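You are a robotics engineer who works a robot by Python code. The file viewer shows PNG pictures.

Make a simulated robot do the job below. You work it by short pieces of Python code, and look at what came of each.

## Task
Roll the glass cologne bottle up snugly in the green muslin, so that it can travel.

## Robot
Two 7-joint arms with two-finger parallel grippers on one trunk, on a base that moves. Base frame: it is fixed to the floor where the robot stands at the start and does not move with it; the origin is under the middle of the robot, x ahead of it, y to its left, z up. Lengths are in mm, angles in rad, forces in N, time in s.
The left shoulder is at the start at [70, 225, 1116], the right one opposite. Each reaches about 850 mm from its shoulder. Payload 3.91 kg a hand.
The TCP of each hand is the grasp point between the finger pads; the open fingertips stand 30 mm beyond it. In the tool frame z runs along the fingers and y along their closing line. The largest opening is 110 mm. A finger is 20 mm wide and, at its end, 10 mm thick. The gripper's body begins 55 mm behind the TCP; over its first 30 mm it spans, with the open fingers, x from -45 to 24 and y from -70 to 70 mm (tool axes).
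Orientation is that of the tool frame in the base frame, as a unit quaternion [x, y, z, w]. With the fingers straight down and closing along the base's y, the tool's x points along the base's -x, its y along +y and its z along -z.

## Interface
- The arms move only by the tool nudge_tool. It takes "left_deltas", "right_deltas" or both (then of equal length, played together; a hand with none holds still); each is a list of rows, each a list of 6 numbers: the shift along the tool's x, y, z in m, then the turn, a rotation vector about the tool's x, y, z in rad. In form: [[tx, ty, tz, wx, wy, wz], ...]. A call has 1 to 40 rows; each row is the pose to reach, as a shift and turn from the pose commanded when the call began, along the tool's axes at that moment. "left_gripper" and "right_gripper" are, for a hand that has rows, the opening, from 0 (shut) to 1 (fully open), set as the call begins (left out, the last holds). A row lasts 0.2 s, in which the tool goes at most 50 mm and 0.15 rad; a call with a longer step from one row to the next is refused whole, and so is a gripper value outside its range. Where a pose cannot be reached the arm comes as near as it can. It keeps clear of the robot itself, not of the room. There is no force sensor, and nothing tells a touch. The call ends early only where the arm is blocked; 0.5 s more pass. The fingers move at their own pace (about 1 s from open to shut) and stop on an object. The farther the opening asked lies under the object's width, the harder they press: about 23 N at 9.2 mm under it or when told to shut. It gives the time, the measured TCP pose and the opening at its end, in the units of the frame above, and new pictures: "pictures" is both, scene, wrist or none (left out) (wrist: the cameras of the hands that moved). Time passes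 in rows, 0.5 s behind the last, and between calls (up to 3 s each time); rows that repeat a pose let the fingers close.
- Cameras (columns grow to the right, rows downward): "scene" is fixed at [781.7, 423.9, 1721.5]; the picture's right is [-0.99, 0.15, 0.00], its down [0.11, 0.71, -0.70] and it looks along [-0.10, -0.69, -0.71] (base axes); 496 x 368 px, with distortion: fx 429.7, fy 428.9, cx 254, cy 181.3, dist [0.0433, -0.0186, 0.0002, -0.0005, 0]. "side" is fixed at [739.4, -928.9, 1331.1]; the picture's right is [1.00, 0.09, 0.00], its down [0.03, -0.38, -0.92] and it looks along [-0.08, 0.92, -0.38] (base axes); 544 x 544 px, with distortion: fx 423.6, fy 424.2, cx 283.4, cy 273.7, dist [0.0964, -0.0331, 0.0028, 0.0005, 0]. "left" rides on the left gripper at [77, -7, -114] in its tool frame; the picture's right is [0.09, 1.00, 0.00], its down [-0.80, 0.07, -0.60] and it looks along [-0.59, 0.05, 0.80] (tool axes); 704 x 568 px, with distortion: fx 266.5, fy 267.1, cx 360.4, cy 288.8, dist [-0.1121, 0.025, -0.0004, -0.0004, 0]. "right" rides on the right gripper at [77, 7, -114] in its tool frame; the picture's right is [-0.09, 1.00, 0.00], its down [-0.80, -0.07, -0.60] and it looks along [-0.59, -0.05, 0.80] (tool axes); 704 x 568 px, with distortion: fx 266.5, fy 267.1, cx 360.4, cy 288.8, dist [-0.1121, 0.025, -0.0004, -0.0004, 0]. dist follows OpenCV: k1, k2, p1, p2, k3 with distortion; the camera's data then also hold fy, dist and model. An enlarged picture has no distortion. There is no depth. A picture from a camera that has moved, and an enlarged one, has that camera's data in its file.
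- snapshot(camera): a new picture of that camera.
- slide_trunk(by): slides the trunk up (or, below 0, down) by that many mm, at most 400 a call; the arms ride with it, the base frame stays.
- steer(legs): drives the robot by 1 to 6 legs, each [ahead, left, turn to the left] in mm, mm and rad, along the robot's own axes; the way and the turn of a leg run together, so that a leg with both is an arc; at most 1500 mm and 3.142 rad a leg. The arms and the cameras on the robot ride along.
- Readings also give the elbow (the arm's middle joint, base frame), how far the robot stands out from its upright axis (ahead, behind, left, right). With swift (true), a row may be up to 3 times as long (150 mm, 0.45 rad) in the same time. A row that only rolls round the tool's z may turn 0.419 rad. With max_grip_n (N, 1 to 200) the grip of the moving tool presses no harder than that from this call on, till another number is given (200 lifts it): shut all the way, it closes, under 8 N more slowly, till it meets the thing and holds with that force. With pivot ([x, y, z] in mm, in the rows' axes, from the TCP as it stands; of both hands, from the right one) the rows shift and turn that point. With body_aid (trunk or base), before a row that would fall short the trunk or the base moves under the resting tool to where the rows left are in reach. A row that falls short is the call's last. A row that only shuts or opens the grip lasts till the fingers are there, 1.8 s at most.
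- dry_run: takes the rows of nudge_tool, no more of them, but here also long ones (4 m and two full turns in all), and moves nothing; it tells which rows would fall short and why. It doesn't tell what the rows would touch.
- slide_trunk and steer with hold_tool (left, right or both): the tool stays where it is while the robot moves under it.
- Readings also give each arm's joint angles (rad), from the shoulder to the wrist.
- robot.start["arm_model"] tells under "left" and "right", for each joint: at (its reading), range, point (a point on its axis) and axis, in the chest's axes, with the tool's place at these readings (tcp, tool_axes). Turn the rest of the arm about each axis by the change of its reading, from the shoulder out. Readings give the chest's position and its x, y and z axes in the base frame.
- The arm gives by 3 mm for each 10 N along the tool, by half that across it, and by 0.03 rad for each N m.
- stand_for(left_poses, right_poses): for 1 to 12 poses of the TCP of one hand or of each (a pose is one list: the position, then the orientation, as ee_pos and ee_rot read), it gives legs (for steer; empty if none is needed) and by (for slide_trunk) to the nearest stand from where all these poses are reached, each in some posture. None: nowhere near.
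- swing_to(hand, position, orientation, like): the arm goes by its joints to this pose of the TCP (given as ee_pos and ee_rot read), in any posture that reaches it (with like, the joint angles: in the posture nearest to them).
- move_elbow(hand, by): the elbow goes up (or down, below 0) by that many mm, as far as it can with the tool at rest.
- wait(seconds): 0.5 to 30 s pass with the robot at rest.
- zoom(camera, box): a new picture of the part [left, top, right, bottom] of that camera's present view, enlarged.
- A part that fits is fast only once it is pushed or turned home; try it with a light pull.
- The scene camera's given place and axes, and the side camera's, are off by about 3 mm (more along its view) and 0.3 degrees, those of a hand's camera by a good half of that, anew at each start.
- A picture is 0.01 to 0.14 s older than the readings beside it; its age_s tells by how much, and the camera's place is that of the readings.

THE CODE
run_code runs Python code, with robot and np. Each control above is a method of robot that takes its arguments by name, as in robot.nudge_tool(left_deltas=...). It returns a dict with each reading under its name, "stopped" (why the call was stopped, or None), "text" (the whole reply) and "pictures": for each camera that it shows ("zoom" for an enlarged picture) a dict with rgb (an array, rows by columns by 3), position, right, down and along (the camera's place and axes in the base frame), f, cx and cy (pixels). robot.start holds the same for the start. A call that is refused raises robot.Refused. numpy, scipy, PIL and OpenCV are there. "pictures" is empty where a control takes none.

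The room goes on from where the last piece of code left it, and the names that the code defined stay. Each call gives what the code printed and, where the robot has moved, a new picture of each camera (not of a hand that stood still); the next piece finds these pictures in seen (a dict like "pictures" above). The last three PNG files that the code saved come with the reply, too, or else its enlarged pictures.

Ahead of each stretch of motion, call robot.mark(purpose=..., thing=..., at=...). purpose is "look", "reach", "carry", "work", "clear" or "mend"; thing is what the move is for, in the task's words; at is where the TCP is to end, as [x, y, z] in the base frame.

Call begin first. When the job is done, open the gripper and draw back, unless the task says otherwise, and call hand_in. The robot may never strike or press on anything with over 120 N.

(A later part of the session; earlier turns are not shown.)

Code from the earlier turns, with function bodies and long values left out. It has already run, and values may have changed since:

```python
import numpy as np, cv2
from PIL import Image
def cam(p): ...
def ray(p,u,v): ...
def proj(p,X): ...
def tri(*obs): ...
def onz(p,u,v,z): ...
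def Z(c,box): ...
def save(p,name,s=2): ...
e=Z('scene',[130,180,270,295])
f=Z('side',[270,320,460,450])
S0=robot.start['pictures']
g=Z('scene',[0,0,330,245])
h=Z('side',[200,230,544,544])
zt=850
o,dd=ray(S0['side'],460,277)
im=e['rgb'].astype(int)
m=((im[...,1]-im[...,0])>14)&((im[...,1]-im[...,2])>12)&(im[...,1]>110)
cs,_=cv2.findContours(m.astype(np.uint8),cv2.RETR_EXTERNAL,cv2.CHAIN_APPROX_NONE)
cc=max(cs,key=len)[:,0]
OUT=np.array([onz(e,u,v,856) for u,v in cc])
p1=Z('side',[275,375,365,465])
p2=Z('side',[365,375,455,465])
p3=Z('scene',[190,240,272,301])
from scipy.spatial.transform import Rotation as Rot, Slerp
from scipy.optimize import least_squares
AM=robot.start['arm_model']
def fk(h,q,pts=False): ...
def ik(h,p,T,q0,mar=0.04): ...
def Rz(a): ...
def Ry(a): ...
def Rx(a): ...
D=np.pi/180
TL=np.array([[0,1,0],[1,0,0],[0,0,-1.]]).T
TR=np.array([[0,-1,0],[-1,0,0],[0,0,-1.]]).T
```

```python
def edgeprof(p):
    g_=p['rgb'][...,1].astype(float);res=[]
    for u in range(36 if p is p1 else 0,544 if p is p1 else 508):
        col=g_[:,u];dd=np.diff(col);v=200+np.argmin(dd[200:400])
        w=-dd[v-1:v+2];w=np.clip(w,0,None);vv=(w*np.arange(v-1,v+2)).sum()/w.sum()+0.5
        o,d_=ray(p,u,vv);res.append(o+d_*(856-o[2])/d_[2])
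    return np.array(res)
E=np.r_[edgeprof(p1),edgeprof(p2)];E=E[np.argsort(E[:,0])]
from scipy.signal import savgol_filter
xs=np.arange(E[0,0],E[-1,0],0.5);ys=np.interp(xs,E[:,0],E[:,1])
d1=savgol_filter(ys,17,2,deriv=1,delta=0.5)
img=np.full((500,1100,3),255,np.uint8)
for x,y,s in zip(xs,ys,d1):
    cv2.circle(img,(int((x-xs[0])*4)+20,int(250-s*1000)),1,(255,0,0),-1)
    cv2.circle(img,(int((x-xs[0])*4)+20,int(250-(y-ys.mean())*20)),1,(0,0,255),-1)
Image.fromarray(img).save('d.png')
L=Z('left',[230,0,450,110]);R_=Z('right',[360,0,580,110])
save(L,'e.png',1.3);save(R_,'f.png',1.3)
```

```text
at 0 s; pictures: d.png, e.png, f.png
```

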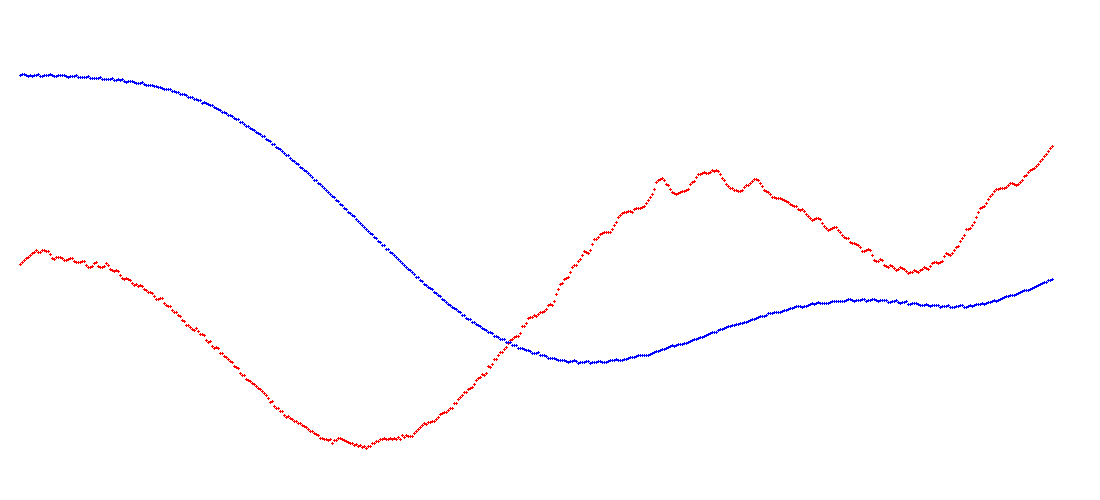

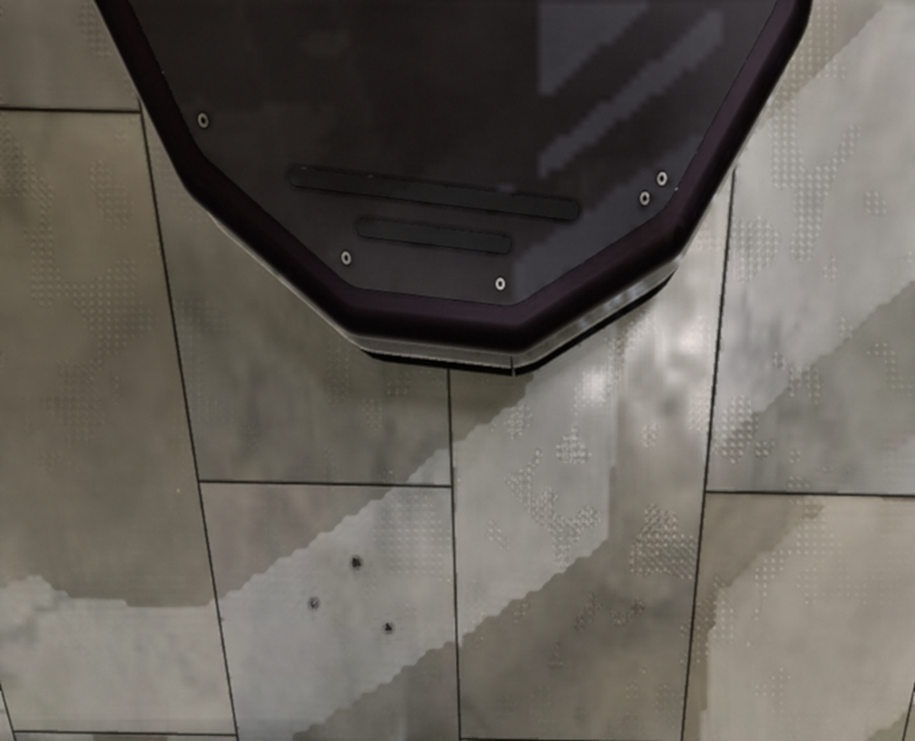

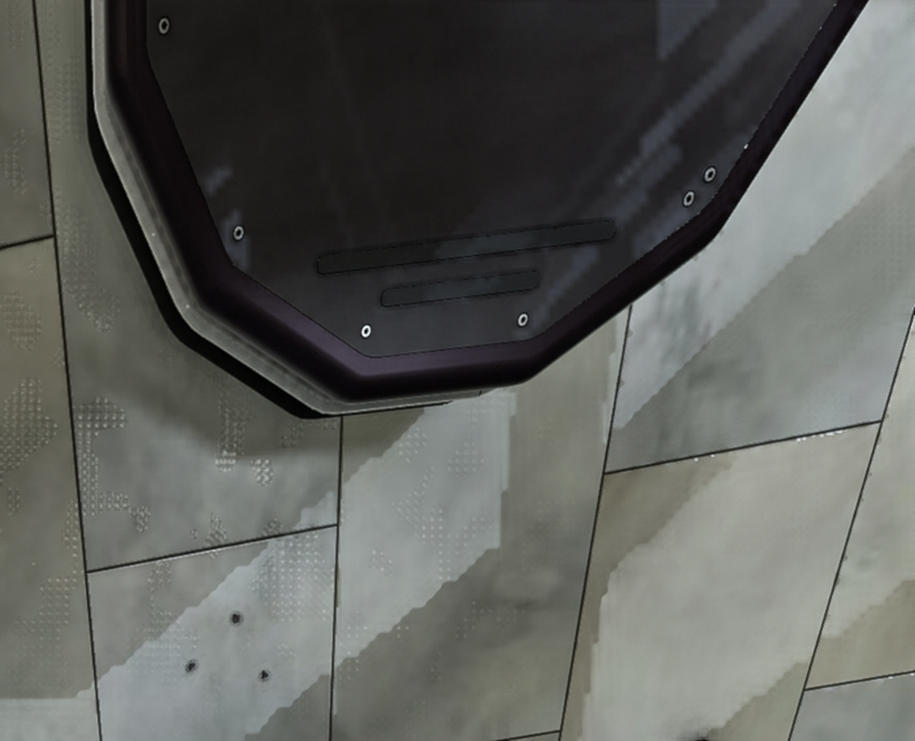

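```python
s=1.3
print('screw',tri((L,346/s,258/s),(R_,366/s,331/s)))
print('bumper',tri((L,362/s,355/s),(R_,305/s,417/s)))
print('floor',tri((L,356/s,562/s),(R_,236/s,619/s)))
for nm,uv in [('left',(303,165)),('left',(200,165)),('left',(80,172)),('right',(413,181)),('right',(320,194)),('right',(200,217))]:
    print('washer foot',onz(S0[nm],*uv,0))
for uv in [(93,230),(88,255),(60,283)]:
    o,d_=ray(S0['side'],*uv)
    print('chest',[(o+d_*(y-o[1])/d_[1]).round() for y in (-100,0,100)])
print('door rim',tri((S0['left'],258,186),(S0['right'],417,211)))
print('drawer',tri((S0['left'],219,226),(S0['right'],448,260)))
for h_,T0,yy in [('left',TL,70),('right',TR,-70)]:
    qs=np.array(AM[h_]['at'])
    for cz in [1115,1200]:
        print(h_,'chest z',cz)
        for X in [700,780,820,860,940]:
            ok=[]
            p=np.array([X-315,yy,890-cz])
            q0,er=ik(h_,p,T0,qs)
            for sg in [-1,1]:
                q=q0
                for ph in range(0,91,5):
                    q,er=ik(h_,p,Ry(sg*ph*D)@T0,q)
                    if er<2: ok.append(sg*ph)
            print(X,(min(ok),max(ok)) if ok else None,q0.round(2),fk(h_,q0,True)[2][3].round())
```

```text
screw (array([219.9, -65.9, 269. ]), [4.1, 4.1])
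bumper (array([262.5, -74.2, 137.9]), [4.5, 4.5])
floor (array([ 421.9, -101.9,   16.6]), [2.9, 2.9])
washer foot [ 627.6 -146.     0. ]
washer foot [ 652.  -632.5    0. ]
washer foot [  707.4 -1267.9     0. ]
washer foot [ 624.8 -134.2    0. ]
washer foot [ 647.8 -566.5    0. ]
washer foot [  692.2 -1193.8     0. ]
chest [array([ 264., -100., 1070.]), array([ 207.,    0., 1039.]), array([ 149.,  100., 1007.])]
chest [array([ 243., -100., 1014.]), array([183.,   0., 976.]), array([123., 100., 938.])]
chest [array([ 168., -100.,  946.]), array([100.,  -0., 899.]), array([ 31., 100., 853.])]
door rim (array([ 596.9, -199.8,  461.5]), [3.1, 3.1])
drawer (array([ 595.4, -186.9,  763.4]), [3.9, 3.9])
left chest z 1115
700 (-55, 75) [ 2.37  0.27 -2.3   2.1  -0.8   0.45  1.72] [279. 293. 202.]
780 (-65, 35) [ 2.32  0.17 -2.41  1.82 -0.76  0.57  1.56] [295. 265. 192.]
820 (-90, 25) [ 2.27  0.11 -2.46  1.65 -0.74  0.64  1.5 ] [305. 247. 183.]
860 (-90, 20) [ 2.22  0.04 -2.51  1.48 -0.71  0.72  1.44] [315. 227. 170.]
940 (-90, 5) [ 2.   -0.08 -2.53  0.97 -0.9   0.88  1.15] [345. 190. 109.]
left chest z 1200
700 (-50, 50) [ 2.17  0.18 -2.41  2.04 -0.71  0.26  1.72] [320. 267. 157.]
780 (-90, 35) [ 2.13  0.11 -2.48  1.76 -0.67  0.41  1.58] [329. 248. 146.]
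820 (-90, 30) [ 2.09  0.06 -2.52  1.6  -0.65  0.5   1.52] [335. 234. 136.]
860 (-90, 20) [ 2.02  0.03 -2.53  1.42 -0.68  0.58  1.43] [344. 224. 117.]
940 (-90, 5) [ 1.81 -0.09 -2.53  0.9  -0.85  0.76  1.16] [360. 188.  56.]
right chest z 1115
700 None [-1.11  2.53  1.22  2.15 -1.2   0.25  1.53] [ 299. -382.  108.]
780 None [-1.11  2.53  1.15  1.94 -1.12  0.27  1.34] [ 299. -382.  107.]
820 None [-1.11  2.53  1.12  1.85 -1.07  0.27  1.26] [ 299. -382.  107.]
860 None [-1.11  2.53  1.08  1.78 -1.01  0.28  1.2 ] [ 299. -383.  106.]
940 None [-1.11  2.53  1.02  1.64 -0.88  0.28  1.1 ] [ 299. -383.  105.]
right chest z 1200
700 None [-1.11  2.53  0.92  2.17 -0.89  0.09  1.48] [ 300. -384.  103.]
780 None [-1.11  2.53  0.89  1.99 -0.83  0.15  1.33] [ 300. -384.  103.]
820 None [-1.11  2.53  0.87  1.91 -0.79  0.17  1.27] [ 300. -385.  102.]
860 None [-1.11  2.53  0.85  1.83 -0.74  0.19  1.22] [ 300. -385.  102.]
940 None [-1.11  2.53  0.82  1.71 -0.65  0.21  1.14] [ 300. -385.  101.]
at 0 s; pictures: none, as the robot has not moved
```

```python
rng=np.random.default_rng(0)
def multi(h_,p,T,n=40):
    rg=np.array(AM[h_]['range']);out=[]
    for i in range(n):
        q,er=ik(h_,p,T,rg[:,0]+rng.random(7)*(rg[:,1]-rg[:,0]))
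        q,er=ik(h_,p,T,q)
        if er<1: out.append((np.minimum(q-rg[:,0],rg[:,1]-q).min(),q))
    out.sort(key=lambda x:-x[0]);return out
for h_,T0,yy in [('left',TL,70),('right',TR,-70)]:
  for X,ph in [(720,0),(800,30),(850,-70)]:
    print(h_,X,ph)
    for m_,q in multi(h_,np.array([X-315,yy,890-1115]),Ry(ph*D)@T0,24)[:7]:
        print('  ',round(m_,2),q.round(2),fk(h_,q,True)[2][3].round())
```

```text
left 720 0
   0.04 [ 2.53  0.08 -2.53  2.06 -0.47  0.54  1.81] [252. 239. 236.]
   0.04 [ 1.85  0.48 -1.76  1.95 -1.43  0.21  1.47] [332. 346.  74.]
left 800 30
   0.04 [ 1.96 -0.08 -2.43  1.06 -1.43  1.21  0.79] [348. 189.  99.]
   0.04 [ 1.96 -0.08 -2.43  1.06 -1.43  1.21  0.79] [348. 189.  99.]
   0.04 [ 2.04 -0.08 -2.53  1.18 -1.13  1.28  1.03] [339. 191. 122.]
   0.04 [ 2.04 -0.08 -2.53  1.18 -1.13  1.28  1.03] [339. 191. 122.]
left 850 -70
   0.46 [ 1.24  0.64 -1.94  2.05  0.98 -1.33 -0.66] [302. 391. -88.]
   0.46 [ 0.07  0.1  -0.74  2.05  0.94 -0.76 -1.89] [ 104.  242. -298.]
   0.45 [ 1.64  0.5  -1.96  2.04 -1.01 -1.32  1.35] [339. 353.  11.]
   0.44 [ 1.58  0.58 -1.93  2.07 -0.77 -1.35  1.06] [328. 375.  -4.]
   0.42 [ 1.53  0.66 -1.95  2.1  -0.34 -1.37  0.63] [315. 395. -18.]
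   0.41 [ 1.52  0.67 -1.96  2.1  -0.26 -1.37  0.56] [313. 397. -19.]
   0.41 [ 1.51  0.68 -1.97  2.1  -0.13 -1.37  0.43] [311. 400. -23.]
right 720 0
   0.32 [ 2.11  0.41 -2.05  2.   -1.14  0.35  1.54] [ 313. -327.  139.]
   0.27 [ 2.07  0.43 -2.    1.99 -1.19  0.33  1.53] [ 316. -332.  129.]
   0.04 [ 1.85  0.48 -1.76  1.96 -1.43  0.21  1.47] [ 331. -346.   74.]
   0.04 [ 1.85  0.48 -1.76  1.96 -1.43  0.21  1.47] [ 331. -346.   74.]
   0.04 [ 1.85  0.48 -1.76  1.96 -1.43  0.21  1.47] [ 331. -346.   74.]
   0.04 [ 1.85  0.48 -1.76  1.96 -1.43  0.21  1.47] [ 331. -346.   74.]
right 800 30
   0.04 [ 1.96 -0.07 -2.43  1.06 -1.43  1.2   0.79] [ 348. -188.  100.]
   0.04 [ 2.04 -0.07 -2.53  1.18 -1.12  1.28  1.03] [ 339. -190.  123.]
right 850 -70
   0.46 [ 0.1   0.15 -0.78  2.05  0.96 -0.78 -1.84] [ 112. -254. -295.]
   0.44 [ 1.6   0.57 -1.94  2.07 -0.79 -1.35  1.1 ] [ 329. -371.    1.]
   0.42 [ 1.44  0.69 -2.02  2.1   0.38 -1.37 -0.02] [ 306. -401.  -39.]
   0.41 [ 1.48  0.69 -2.01  2.1   0.15 -1.37  0.19] [ 307. -402.  -29.]
   0.41 [ 1.51  0.68 -1.99  2.11 -0.09 -1.37  0.41] [ 310. -399.  -21.]
   0.29 [ 1.76  0.38 -2.08  2.03 -1.18 -1.25  1.65] [ 349. -318.   45.]
   0.27 [ 0.58  0.51 -1.28  2.02  1.2  -1.05 -1.43] [ 220. -353. -223.]
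at 0 s; pictures: none, as the robot has not moved
```

```python
from scipy.interpolate import PchipInterpolator
ST=dict(robot.start); CMD={}
def meas(h_): return np.array(ST[h_+'_ee_pos'],float),Rot.from_quat(ST[h_+'_ee_rot']).as_matrix()
def sync(hs=('left','right')):
    for h_ in hs: CMD[h_]=meas(h_)
def upd(r):
    ST.update({k:v for k,v in r.items()}); return r
def quat(T): return Rot.from_matrix(T).as_quat().tolist()
def rows_of(h_,poses):
    p0,T0=CMD[h_]
    return [list(np.r_[T0.T@(np.array(p)-p0)/1000,Rot.from_matrix(T0.T@T).as_rotvec()]) for p,T in poses]
def path(h_,wps,v=35,w=0.12,n=None,start=None,ease=0.6):
    W=[start or CMD[h_]]+[(np.array(p,float),T) for p,T in wps]
    c=[0]
    for (p,T),(p2,T2) in zip(W[:-1],W[1:]):
        c.append(c[-1]+max(np.linalg.norm(p2-p)/v,Rot.from_matrix(T.T@T2).magnitude()/w,1e-3))
    c=np.array(c);P=PchipInterpolator(c,np.array([x[0] for x in W]));SL=Slerp(c,Rot.from_matrix([x[1] for x in W]))
    n=n or max(2,int(np.ceil(c[-1]*1.15+1)))
    t=np.arange(1,n+1)/n
    vel=np.minimum(1,np.minimum(np.arange(n)+0.8,(n-np.arange(n)-0.3))/2.5); s=np.cumsum(vel)/vel.sum()*c[-1]
    s=np.clip(s,0,c[-1])
    return [(P(x),SL(x).as_matrix()) for x in s]
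def show():
    for h_ in ('left','right'):
        p,T=meas(h_);pc,Tc=CMD[h_]
        print(h_,p,'err',(p-pc).round(1),Rot.from_matrix(T@Tc.T).as_rotvec().round(3),'open',ST[h_+'_opening'],'q',np.round(ST[h_+'_joint angles'],2),'elb',ST[h_+'_elbow'])
    print('t',ST['time'],'chest',ST['chest position'],'stopped',ST['stopped'])
def go(L=None,R=None,gl=None,gr=None,dry=False,**kw):
    a_={}
    if L is not None: a_['left_deltas']=rows_of('left',L)
    if R is not None: a_['right_deltas']=rows_of('right',R)
    if dry:
        r=robot.dry_run(**a_);print(r['text']);return r
    if gl is not None: a_['left_gripper']=gl/110
    if gr is not None: a_['right_gripper']=gr/110
    r=upd(robot.nudge_tool(**a_,**kw))
    if r['stopped']:
        print(r['text']); sync([h_ for h_,x in (('left',L),('right',R)) if x is not None])
    else:
        if L is not None: CMD['left']=(np.array(L[-1][0],float),L[-1][1])
        if R is not None: CMD['right']=(np.array(R[-1][0],float),R[-1][1])
    show();return r
sync()
YAW=-3*D; U=Rz(YAW)@np.array([1,0,0.]); V=Rz(YAW)@np.array([0,1,0.]); EZ=np.array([0,0,1.])
BASE=np.array([325,-257,0.])
pw=np.array([700,-420,1010.])
prel=pw-BASE+np.array([3.1,-2.6,0])
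qR,er=ik('right',prel-np.array(ST['chest position']),Rz(YAW)@TR,np.array([2.3,0.35,-2.2,2.0,-0.9,0.5,1.6]));print(qR.round(2),er)
q0=np.array(AM['right']['at'])
for t in np.linspace(0,1,9):
    p,T,P=fk('right',q0+(qR-q0)*t,True);print((p+ST['chest position']).round(),T[:,2].round(2),(P[3]+ST['chest position']).round())
print(robot.dry_run(right_deltas=rows_of('right',[(prel,Rz(YAW)@TR),(np.array([385,-70,885.]),Rz(YAW)@TR),(np.array([490,-70,920.]),Rz(YAW)@Ry(30*D)@TR)]))['text'])
```

```text
[ 2.67  0.65 -2.26  2.19 -1.16  0.71  1.43] 0.0008835725297028445
[ 366. -353. 1136.] [ 0. -0. -1.] [  68. -395. 1365.]
[ 342. -403. 1115.] [ 0.14  0.23 -0.96] [   9. -452. 1305.]
[ 342. -399. 1074.] [ 0.21  0.47 -0.86] [  -6. -494. 1228.]
[ 364. -348. 1042.] [ 0.18  0.65 -0.74] [  22. -519. 1161.]
[ 384. -269. 1031.] [ 0.06  0.74 -0.67] [  82. -526. 1125.]
[ 386. -188. 1031.] [-0.08  0.71 -0.69] [ 151. -514. 1132.]
[ 374. -134. 1025.] [-0.16  0.56 -0.81] [ 203. -487. 1180.]
[ 367. -125. 1012.] [-0.13  0.31 -0.94] [ 220. -446. 1254.]
[ 378. -166. 1010.] [-0. -0. -1.] [ 193. -396. 1331.]
right hand would fall short: row 2, 3 (row 2: joint 1, 2, 5 at its end (1 is at the shoulder); short by 44.0 mm and 0.0 rad; another posture of the arm reaches the last pose; with body_aid the robot looks for a place from which the rows are in reach)
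at 0 s; pictures: scene, side
```

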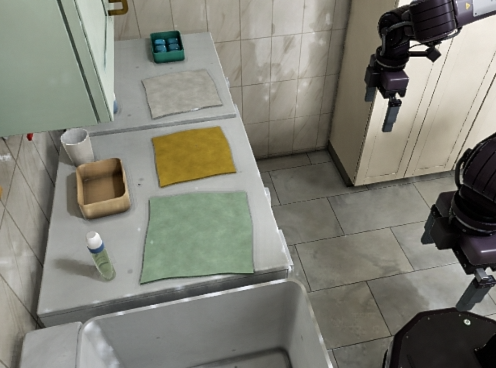

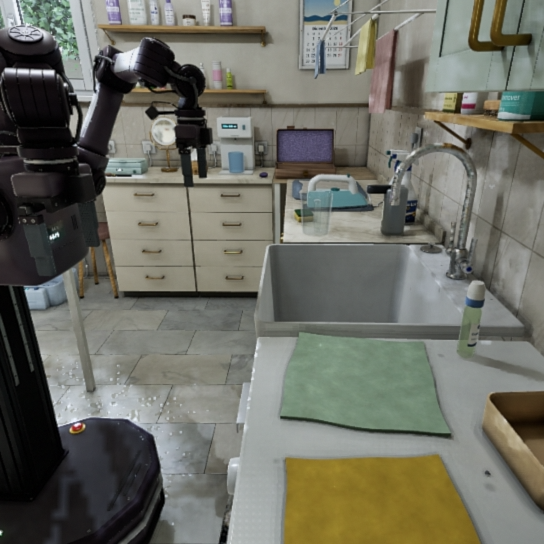

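```python
robot.mark(purpose='reach',thing='green muslin',at=prel.tolist())
r=upd(robot.swing_to(hand='right',position=prel.tolist(),orientation=quat(Rz(YAW)@TR),like=[2.55,0.62,-2.1,2.17,-1.2,0.65,1.43]))
sync();show()
if not r['stopped']:
    robot.mark(purpose='reach',thing='glass cologne bottle',at=[754,-157,1165])
    r=upd(robot.steer(legs=[[321,-256,0]]));sync();print(r['text'])
```

```text
left [ 432.5   98.  1165.6] err [0. 0. 0.] [0. 0. 0.] open 110.2 q [ 2.76  0.25 -2.19  1.58 -1.47  1.12  2.58] elb [189.8, 282.2, 1385.1]
right [ 378.6 -166.1 1009.9] err [0. 0. 0.] [0. 0. 0.] open 110.2 q [ 2.54  0.73 -2.09  2.18 -1.32  0.66  1.41] elb [213.5, -411.3, 1304.9]
t 6.0 chest [3.0, -1.2, 1115.9] stopped None
time: 10.6
left_ee_pos: [748.2, -149.6, 1165.6]
left_ee_rot: [0.001, 1.0, 0.002, -0.001]
left_opening: 110.2
left_joint angles: [2.756, 0.251, -2.194, 1.583, -1.47, 1.112, 2.573]
left_elbow: [504.2, 39.5, 1383.2]
right_ee_pos: [693.1, -413.9, 1009.7]
right_ee_rot: [-0.686, 0.727, 0.002, 0.002]
right_opening: 110.2
right_joint angles: [2.532, 0.724, -2.091, 2.178, -1.318, 0.654, 1.407]
right_elbow: [527.5, -656.6, 1304.4]
trunk travel left (down, up): [-611.0, 329.0]
robot x, y, heading: [314.2, -242.9, -0.003]
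stands out: [485.0, 265.0, 353.0, 491.0]
chest position: [316.8, -248.7, 1115.9]
chest axes: [[1.0, -0.0014, -0.0027], [0.0014, 1.0, 0.0037], [0.0027, -0.0037, 1.0]]
stopped in leg 1: the robot was blocked; the commanded pose is now the measured one
at 11 s; pictures: scene, right, left, side
```

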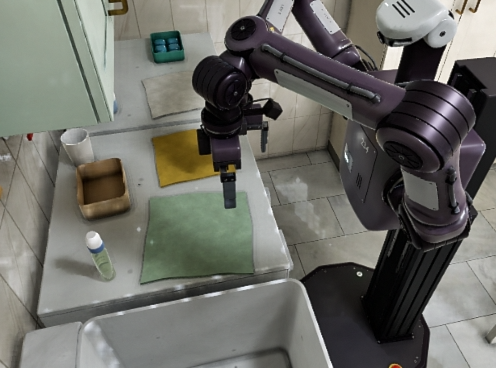

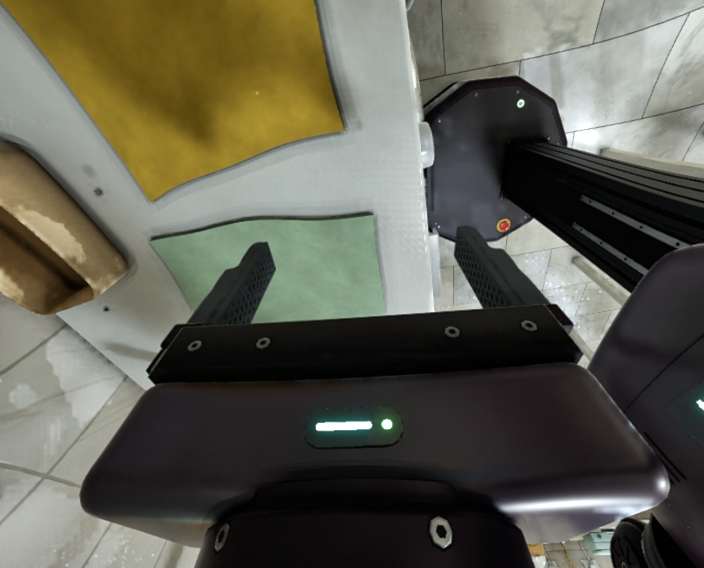

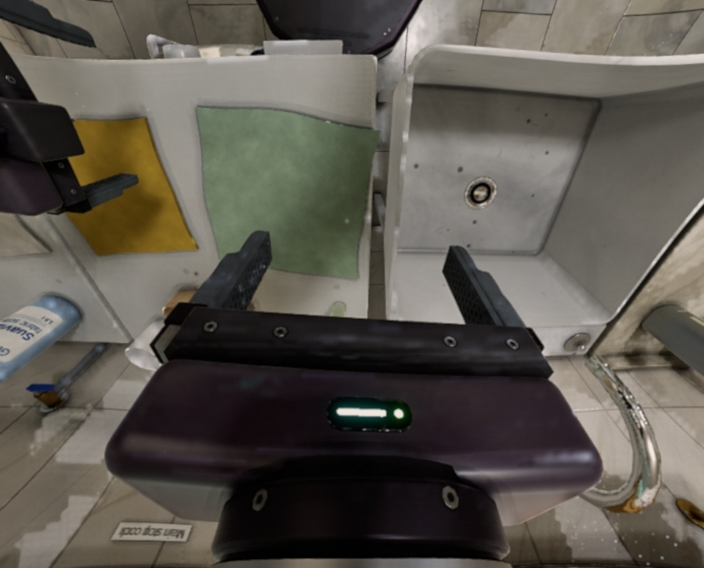

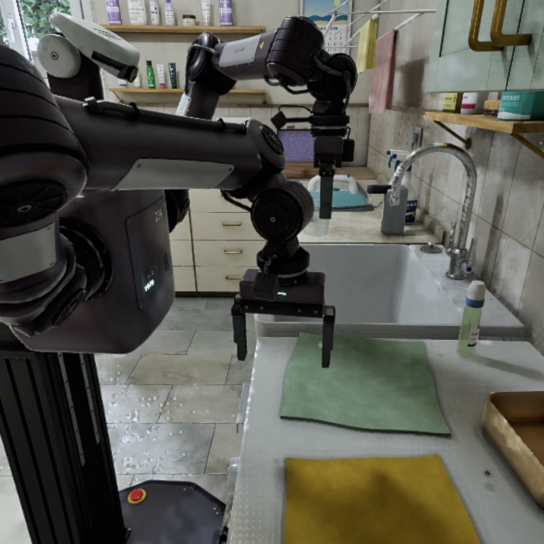

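```python
z_1=Z('right',[390,90,510,250]);save(z_1,'d.png',1.4)
z_2=Z('left',[130,0,430,100]);save(z_2,'e.png',1.4)
z_3=Z('side',[120,420,260,544]);save(z_3,'f.png',1.4)
print(z_1['rgb'].shape,z_2['rgb'].shape)
```

```text
(570, 704, 3) (570, 704, 3)
at 11 s; pictures: d.png, e.png, f.png
```

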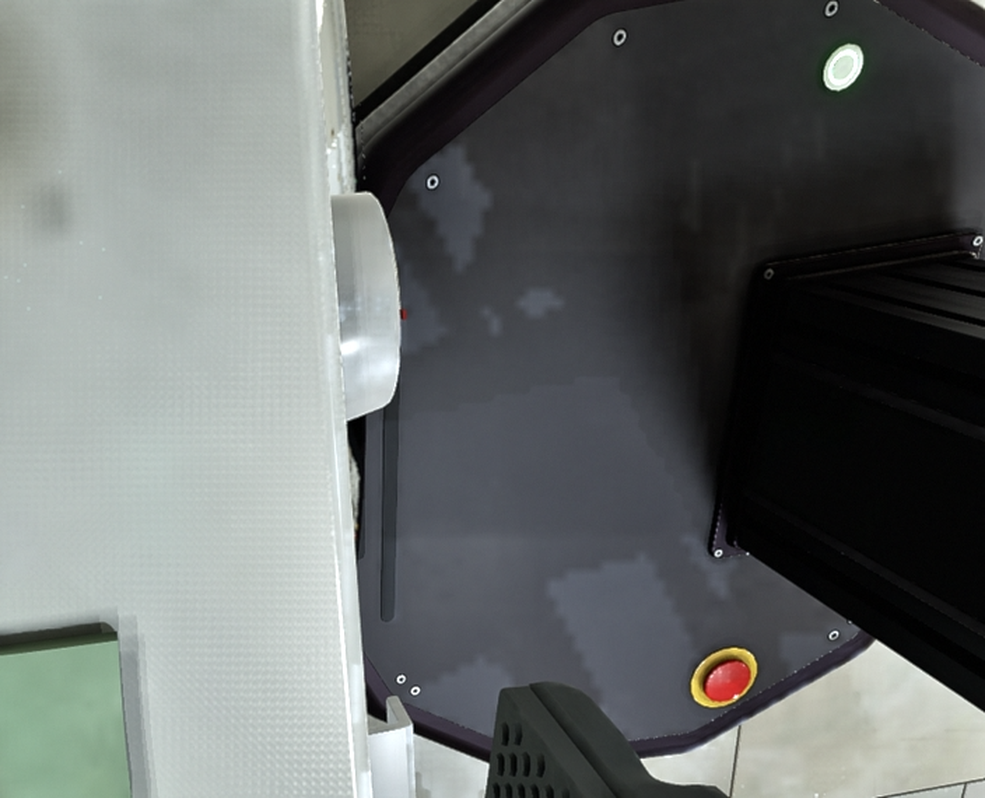

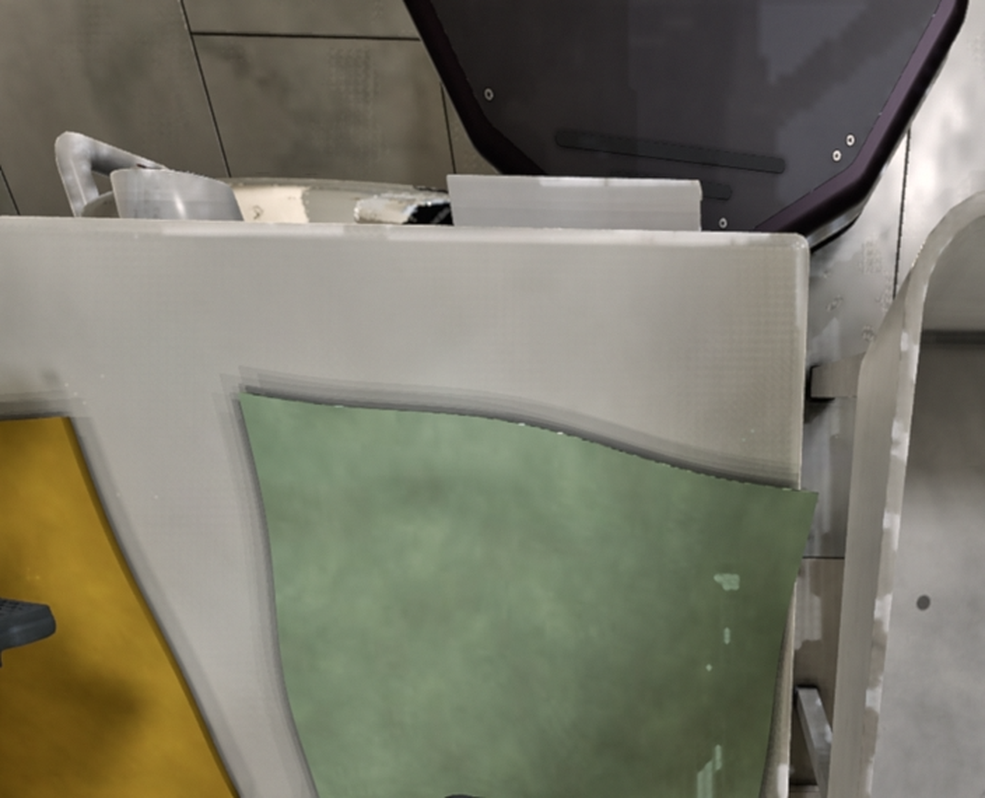

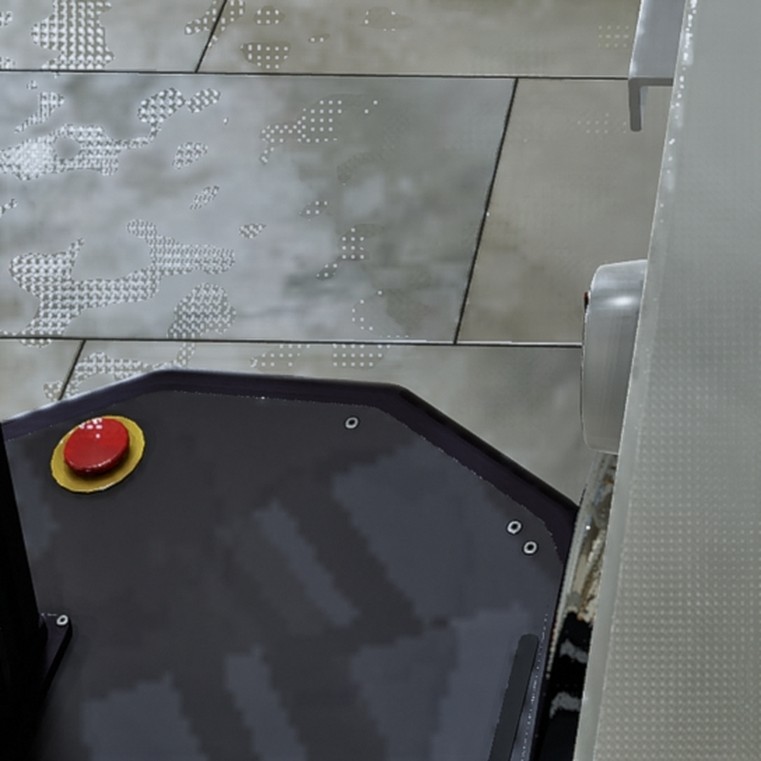

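```python
r=robot.snapshot(camera='left');print(r['text']);print(r.keys())
Lp=r['pictures']['left'];print(cam(Lp))
for nm,uv in [('near right',(241/1.4,394/1.4)),('near left',(817/1.4,492/1.4))]:
    print(nm,onz(z_2,*uv,856))
BOT=np.array([1033.8,-163.5,922.]);PIT=20*D
Tp=Rz(-10*D)@np.array([[np.sin(PIT),0,np.cos(PIT)],[0,-1,0],[np.cos(PIT),0,-np.sin(PIT)]]).T
pg=BOT-20*Tp[:,2];pre=pg-75*Tp[:,2]
Tpl=Rz(YAW)@Rx(-PIT)@TL
print(pg,pre)
P=path('left',[(pre+np.array([-70,0,60]),Slerp([0,1],Rot.from_matrix([CMD['left'][1],Tp]))(0.7).as_matrix()),(pre,Tp)],v=40,w=0.125)
print(len(P))
q=np.array(ST['left_joint angles']);ch=np.array(ST['chest position'])
for p,T in P[::3]+[(pg,Tp)]:
    q,er=ik('left',p-ch,T,q);PP=fk('left',q,True)[2];print(p.round(),T[:,2].round(2),q.round(2),round(er,1),(PP[3]+ch).round(),(PP[4]+ch).round())
_=go(L=P+[(pg,Tp),(pg+[0,0,50],Tp),(np.array([794,-255,900.]),Tpl)],dry=True)
```

```text
taken
dict_keys(['stopped', 'text', 'taken', 'pictures'])
{'position': array([ 671. , -156.6, 1280.4]), 'right': array([-0.0855,  0.9964,  0.0034]), 'down': array([0.802 , 0.0668, 0.5936]), 'along': array([ 0.5912,  0.0535, -0.8047]), 'f': 266.5, 'cx': 360.4, 'cy': 288.8, 'fy': 267.1, 'dist': array([-0.1121,  0.025 , -0.0004, -0.0004,  0.    ]), 'model': 'radial', 'age_s': 0.037}
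near right [ 688.9 -382.8  856. ]
near left [ 703.9 -124.4  856. ]
[1015.29166843 -160.23648178  928.84040287] [ 945.88542505 -147.99828844  954.49191362]
29
[ 750. -150. 1163.] [-0.   -0.02 -1.  ] [ 2.75  0.25 -2.21  1.58 -1.43  1.12  2.62] 0.0 [ 508.   36. 1384.] [ 693. -181. 1386.]
[ 766. -149. 1140.] [ 0.01 -0.19 -0.98] [ 2.55  0.47 -2.    1.63 -1.41  0.94  2.96] 0.0 [ 543.   99. 1340.] [ 709. -131. 1375.]
[ 784. -149. 1116.] [ 0.07 -0.36 -0.93] [ 2.38  0.55 -1.94  1.5  -1.43  0.93  2.96] 43.1 [ 572.  118. 1303.] [ 765.  -87. 1357.]
[ 804. -148. 1092.] [ 0.17 -0.5  -0.85] [ 2.14  0.65 -1.76  1.39 -1.43  0.86  2.96] 84.1 [ 597.  143. 1248.] [ 812.  -30. 1321.]
[ 825. -148. 1068.] [ 0.31 -0.59 -0.75] [ 1.25  0.81 -0.75  1.55 -1.43  0.33  2.96] 117.7 [ 595.  185. 1062.] [ 809.   69. 1212.]
[ 847. -148. 1044.] [ 0.46 -0.62 -0.64] [ 0.4  -0.34  0.21  2.09 -1.43 -1.24  2.96] 99.6 [ 514. -118.  862.] [ 705.  -25. 1053.]
[ 869. -148. 1021.] [ 0.62 -0.58 -0.53] [ 0.37 -0.36  0.24  2.07 -1.24 -1.24  2.96] 60.8 [ 504. -124.  860.] [ 708.  -25. 1035.]
[ 893. -148.  998.] [ 0.76 -0.48 -0.44] [ 0.31 -0.36  0.18  2.06 -0.91 -1.24  2.96] 25.2 [ 488. -126.  853.] [ 704.  -40. 1019.]
[ 919. -148.  976.] [ 0.86 -0.34 -0.38] [ 0.23 -0.3   0.06  2.03 -0.49 -1.12  2.96] 0.0 [ 469. -109.  841.] [704. -62. 997.]
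[ 943. -148.  957.] [ 0.92 -0.18 -0.34] [ 0.21 -0.16 -0.2   1.95  0.13 -0.96  2.93] 0.0 [465. -74. 831.] [ 706. -114.  980.]
[1015. -160.  929.] [ 0.93 -0.16 -0.34] [ 0.38 -0.19 -0.16  1.63  0.12 -0.81  2.96] 0.0 [512. -83. 851.] [ 772. -127.  961.]
left hand would fall short: row 5, 6, 7, 8, 9, 10, 11, 12, 13, 14, 15, 16, 17, 18, 19, 20, 21, 22, 23, 24, 25, 26, 27, 28, 29, 30, 31, 32 (row 5: joint 5, 7 at its end (1 is at the shoulder); short by 5.0 mm and 0.052 rad; another posture of the arm reaches the last pose; with body_aid the robot looks for a place from which the rows are in reach)
at 11 s; pictures: scene, side
```

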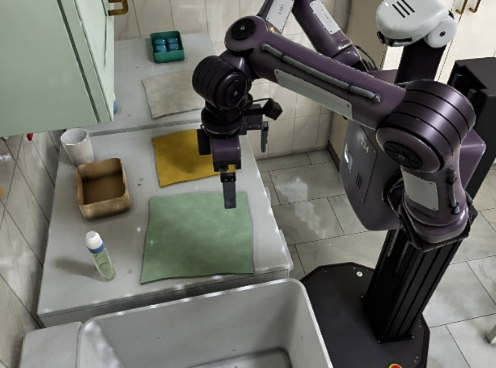

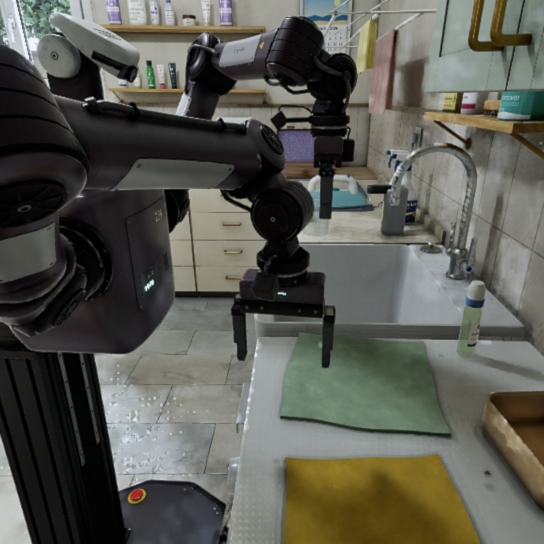

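```python
Tl0=CMD['left'][1];pl0=CMD['left'][0]
T00=np.array([[-1,0,0],[0,1,0],[0,0,-1.]]).T
def Tpar(yaw,up,roll): return Rz(yaw)@Ry(-up)@T00@Rz(roll)
print(np.round(Tpar(-10*D,70*D,np.pi)-Tp,3))
n=22
vel=np.minimum(1,np.minimum(np.arange(n)+0.8,(n-np.arange(n)-0.3))/2.5); s=np.cumsum(vel)/vel.sum()
P=[]
for t in s:
    p=pl0+(pre-pl0)*np.array([t**1.3,t,1-(1-t)**1.25])
    P.append((p,Tpar(-10*D*t,70*D*t,np.pi*t)))
print(max(Rot.from_matrix(a_[1].T@b_[1]).magnitude() for a_,b_ in zip(P[:-1],P[1:])))
n=28
vel=np.minimum(1,np.minimum(np.arange(n)+0.8,(n-np.arange(n)-0.3))/2.5); s=np.cumsum(vel)/vel.sum()
P=[(pl0+(pre-pl0)*np.array([t**1.3,t,1-(1-t)**1.25]),Tpar(-10*D*t,70*D*t,np.pi*t)) for t in s]
print(max(Rot.from_matrix(a_[1].T@b_[1]).magnitude() for a_,b_ in zip(P[:-1],P[1:])))
q=np.array(ST['left_joint angles'])
for p,T in P[::3]+[(pg,Tp)]:
    q,er=ik('left',p-ch,T,q);PP=fk('left',q,True)[2];print(p.round(),T[:,2].round(2),q.round(2),round(er,1),(PP[3]+ch).round(),(PP[4]+ch).round())
_=go(L=P+[(pg,Tp),(pg+[0,0,50],Tp),(np.array([794,-255,900.]),Tpl)],dry=True)
```

```text
[[ 0.  0. -0.]
 [ 0.  0.  0.]
 [-0.  0. -0.]]
0.1766462164376448
0.13589894877897457
[ 749. -150. 1162.] [ 0.02 -0.   -1.  ] [ 2.75  0.25 -2.2   1.6  -1.42  1.1   2.57] 0.0 [ 506.   37. 1384.] [ 688. -183. 1386.]
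[ 760. -149. 1135.] [ 0.14 -0.   -0.99] [ 2.74  0.35 -2.17  1.75 -1.25  0.9   2.44] 0.0 [ 505.   65. 1377.] [ 671. -167. 1361.]
[ 778. -149. 1106.] [ 0.28 -0.01 -0.96] [ 2.74  0.4  -2.19  1.89 -1.1   0.7   2.2 ] 0.0 [ 505.   80. 1372.] [ 663. -155. 1331.]
[ 798. -149. 1078.] [ 0.41 -0.02 -0.91] [ 2.73  0.41 -2.25  1.98 -0.97  0.48  1.91] 0.0 [ 507.   84. 1369.] [ 661. -145. 1298.]
[ 821. -149. 1052.] [ 0.53 -0.04 -0.84] [ 2.71  0.4  -2.33  2.05 -0.84  0.25  1.59] 0.0 [ 513.   81. 1367.] [ 665. -138. 1263.]
[ 845. -149. 1026.] [ 0.65 -0.07 -0.76] [ 2.68  0.35 -2.43  2.09 -0.72  0.02  1.25] 0.0 [ 524.   70. 1365.] [ 673. -131. 1227.]
[ 871. -148. 1003.] [ 0.74 -0.09 -0.66] [ 2.62  0.29 -2.53  2.09 -0.59 -0.22  0.89] 0.0 [ 542.   54. 1360.] [ 686. -125. 1189.]
[ 898. -148.  981.] [ 0.83 -0.12 -0.55] [ 2.46  0.34 -2.53  2.06 -0.54 -0.47  0.42] 0.0 [ 576.   66. 1330.] [ 705. -115. 1150.]
[ 927. -148.  963.] [ 0.89 -0.15 -0.43] [ 2.3   0.4  -2.53  1.99 -0.4  -0.69 -0.14] 0.0 [ 603.   83. 1292.] [ 727.  -98. 1109.]
[ 946. -148.  954.] [ 0.93 -0.16 -0.34] [ 2.2   0.44 -2.53  1.93 -0.24 -0.8  -0.56] 0.0 [ 617.   95. 1265.] [ 742.  -83. 1080.]
[1015. -160.  929.] [ 0.93 -0.16 -0.34] [ 2.04  0.32 -2.52  1.63 -0.16 -0.68 -0.58] 0.0 [ 648.   60. 1233.] [ 803.  -97. 1051.]
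left hand would fall short: row 26, 27, 28, 29, 30, 31 (row 26: joint 5, 7 at its end (1 is at the shoulder); short by 2.0 mm and 2.147 rad; another posture of the arm reaches the last pose; with body_aid the robot looks for a place from which the rows are in reach)
at 11 s; pictures: scene, side
```

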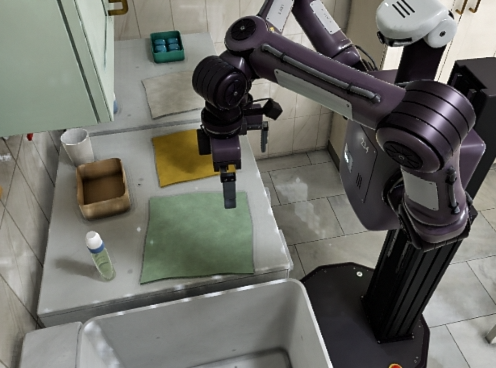

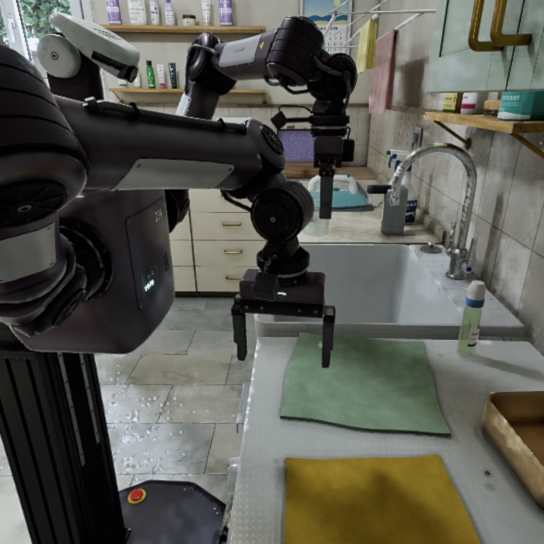

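```python
def rows_of(h_,poses):
    p0,T0=CMD[h_];out=[];prev=np.zeros(3)
    for p,T in poses:
        r=Rot.from_matrix(T0.T@T).as_rotvec();m=np.linalg.norm(r)
        if m>1e-6:
            r2=r-2*np.pi*r/m
            if np.linalg.norm(r2-prev)<np.linalg.norm(r-prev): r=r2
        prev=r;out.append([float(x) for x in np.r_[T0.T@(np.array(p)-p0)/1000,r]])
    return out
r=go(L=P+[(pg,Tp),(pg+[0,0,50],Tp)],dry=True)
print(r.keys())
if 'fall short' not in r['text'] or 'no row' in r['text']:
    robot.mark(purpose='reach',thing='glass cologne bottle',at=pg.tolist())
    r=go(L=P,gl=70)
    print(r['text'])
```

```text
every row is in reach
dict_keys(['stopped', 'text', 'every row is in reach', 'pictures'])
left [ 943.4 -146.7  955.1] err [-2.5  1.3  0.6] [-0.006  0.001  0.002] open 70.2 q [ 1.98  0.68 -2.25  1.96 -0.26 -0.85 -0.86] elb [609.4, 153.9, 1201.6]
right [ 692.9 -411.8 1008.9] err [-0.2  2.1 -0.8] [-0.003  0.    -0.   ] open 110.2 q [ 2.53  0.72 -2.09  2.18 -1.32  0.65  1.41] elb [527.5, -656.6, 1304.4]
t 17.3 chest [316.7, -248.0, 1115.7] stopped None
time: 17.3
left_ee_pos: [943.4, -146.7, 955.1]
left_ee_rot: [0.816, -0.069, 0.571, 0.052]
left_opening: 70.2
left_joint angles: [1.984, 0.679, -2.25, 1.957, -0.264, -0.846, -0.862]
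left_elbow: [609.4, 153.9, 1201.6]
right_ee_pos: [692.9, -411.8, 1008.9]
right_ee_rot: [-0.686, 0.727, 0.001, 0.001]
right_opening: 110.2
right_joint angles: [2.532, 0.723, -2.091, 2.178, -1.318, 0.654, 1.407]
right_elbow: [527.5, -656.6, 1304.4]
left joints allow a turn about the tool's z of: [2.443, -6.283]
trunk travel left (down, up): [-611.0, 329.0]
robot x, y, heading: [314.5, -243.2, -0.003]
stands out: [668.0, 265.0, 476.0, 489.0]
chest position: [316.7, -248.0, 1115.7]
chest axes: [[1.0, -0.0023, -0.0024], [0.0023, 1.0, 0.002], [0.0024, -0.002, 1.0]]
at 17 s; pictures: scene, left, side
```

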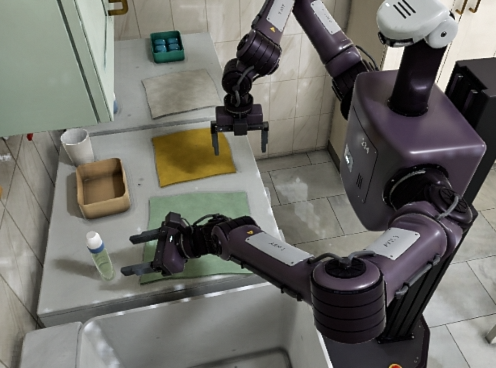

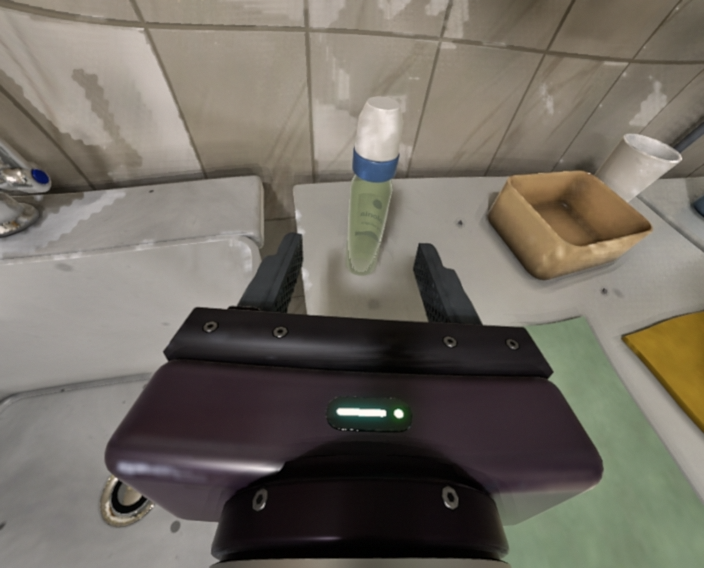

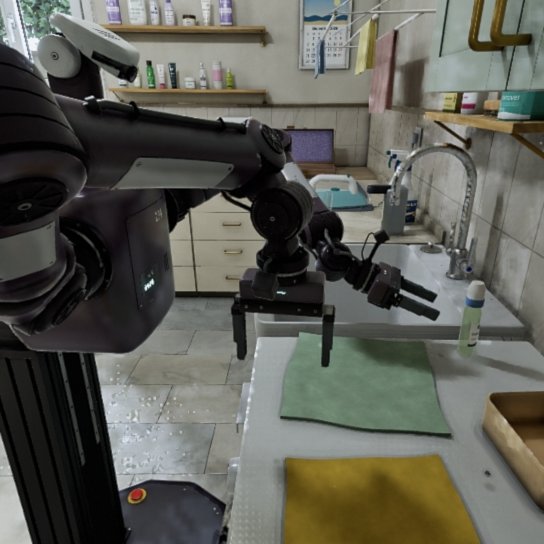

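```python
sync()
zl=Z('left',[270,80,490,290])
im=zl['rgb'].copy()
def draw_cyl(im,p,c,ax,r,l0,l1,col=(255,0,0),n=2):
    ax=np.array(ax,float);a_=np.cross(ax,[1,0.1,0.2]);a_/=np.linalg.norm(a_);b_=np.cross(ax,a_)
    for l in np.linspace(l0,l1,n):
        pts=[proj(p,np.array(c)+l*ax+r*(np.cos(t)*a_+np.sin(t)*b_)) for t in np.linspace(0,2*np.pi,40)]
        cv2.polylines(im,[(np.array(pts)*16).astype(np.int32)],True,col,1,cv2.LINE_AA,4)
    return im
draw_cyl(im,zl,[1033.8,-163.5,850],EZ,16.75,0,120,n=3);draw_cyl(im,zl,[1033.8,-163.5,850],EZ,9.5,158.6,158.6)
save(im,'d.png',1.5)
```

```text
at 17 s; pictures: d.png
```

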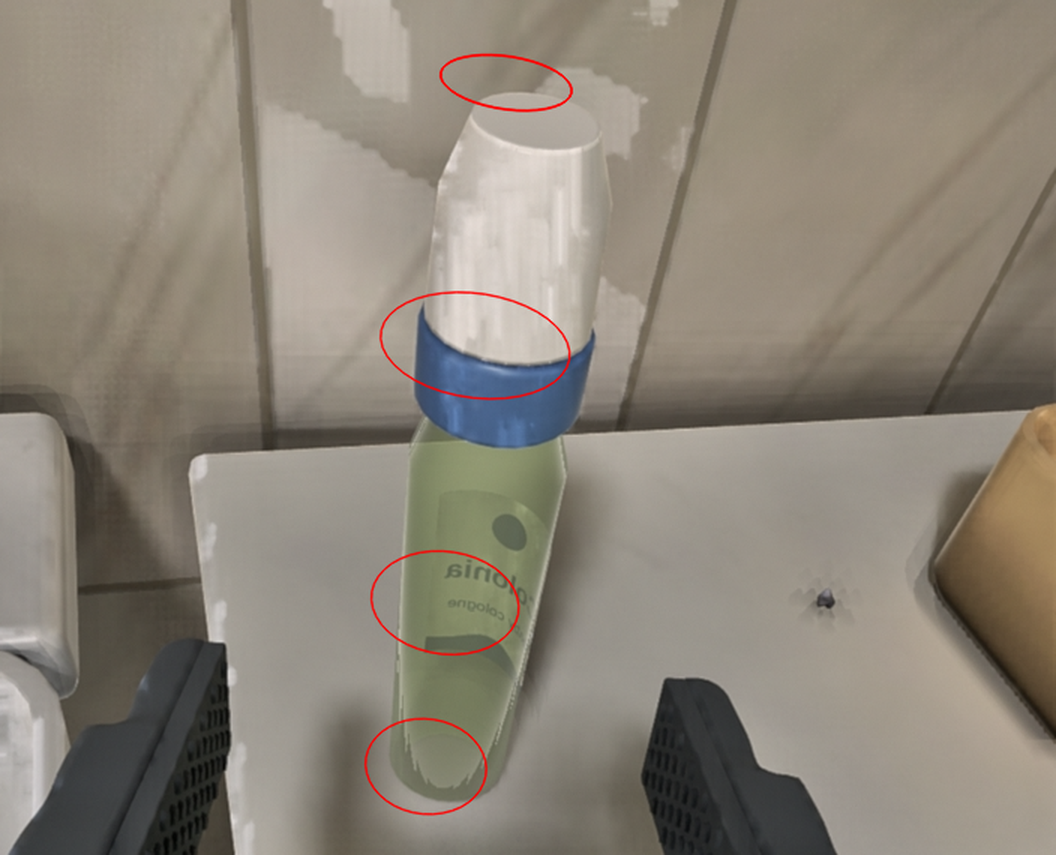

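```python
def finger_lines(h_,op=None,pose=None):
    p,T=pose or meas(h_);op=ST[h_+'_opening'] if op is None else op;Ls=[]
    for sg in (-1,1):
        c_=[np.array([x,sg*(op/2+t),30.]) for x,t in [(10,0),(-10,0),(-10,10),(10,10)]]
        for i in range(4): Ls.append((p+T@c_[i],p+T@c_[(i+1)%4]))
        for i in range(2): Ls.append((p+T@c_[i],p+T@(c_[i]-[0,0,40])))
    return Ls
def overlay(p,Ls,s=2,col=(255,0,0),im=None):
    if im is None: im=np.array(Image.fromarray(p['rgb']).resize((int(p['rgb'].shape[1]*s),int(p['rgb'].shape[0]*s)),Image.LANCZOS))
    for a_,b_ in Ls:
        A=(proj(p,a_)+0.5)*s-0.5;B=(proj(p,b_)+0.5)*s-0.5
        cv2.line(im,tuple((A*16).astype(int)),tuple((B*16).astype(int)),col,1,cv2.LINE_AA,4)
    return im
k1=Z('side',[385,260,495,370]);k2=Z('scene',[80,222,170,290]);k3=Z('side',[225,290,345,380]);k4=Z('scene',[195,105,285,172])
FL=finger_lines('left')+finger_lines('right')
def gain(p,g=1.6):
    q=dict(p);q['rgb']=(255*(p['rgb']/255.)**(1/g)).astype(np.uint8);return q
Image.fromarray(np.hstack([overlay(gain(k1),FL[:12],1.6),overlay(gain(k3),FL[12:],1.6)])).save('d.png')
Image.fromarray(np.hstack([overlay(gain(k2),FL[:12],1.8),overlay(gain(k4),FL[12:],1.8)])).save('e.png')
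Image.fromarray(overlay(gain(zl),FL[:12],1.5)).save('f.png')
```

```text
at 17 s; pictures: d.png, e.png, f.png
```

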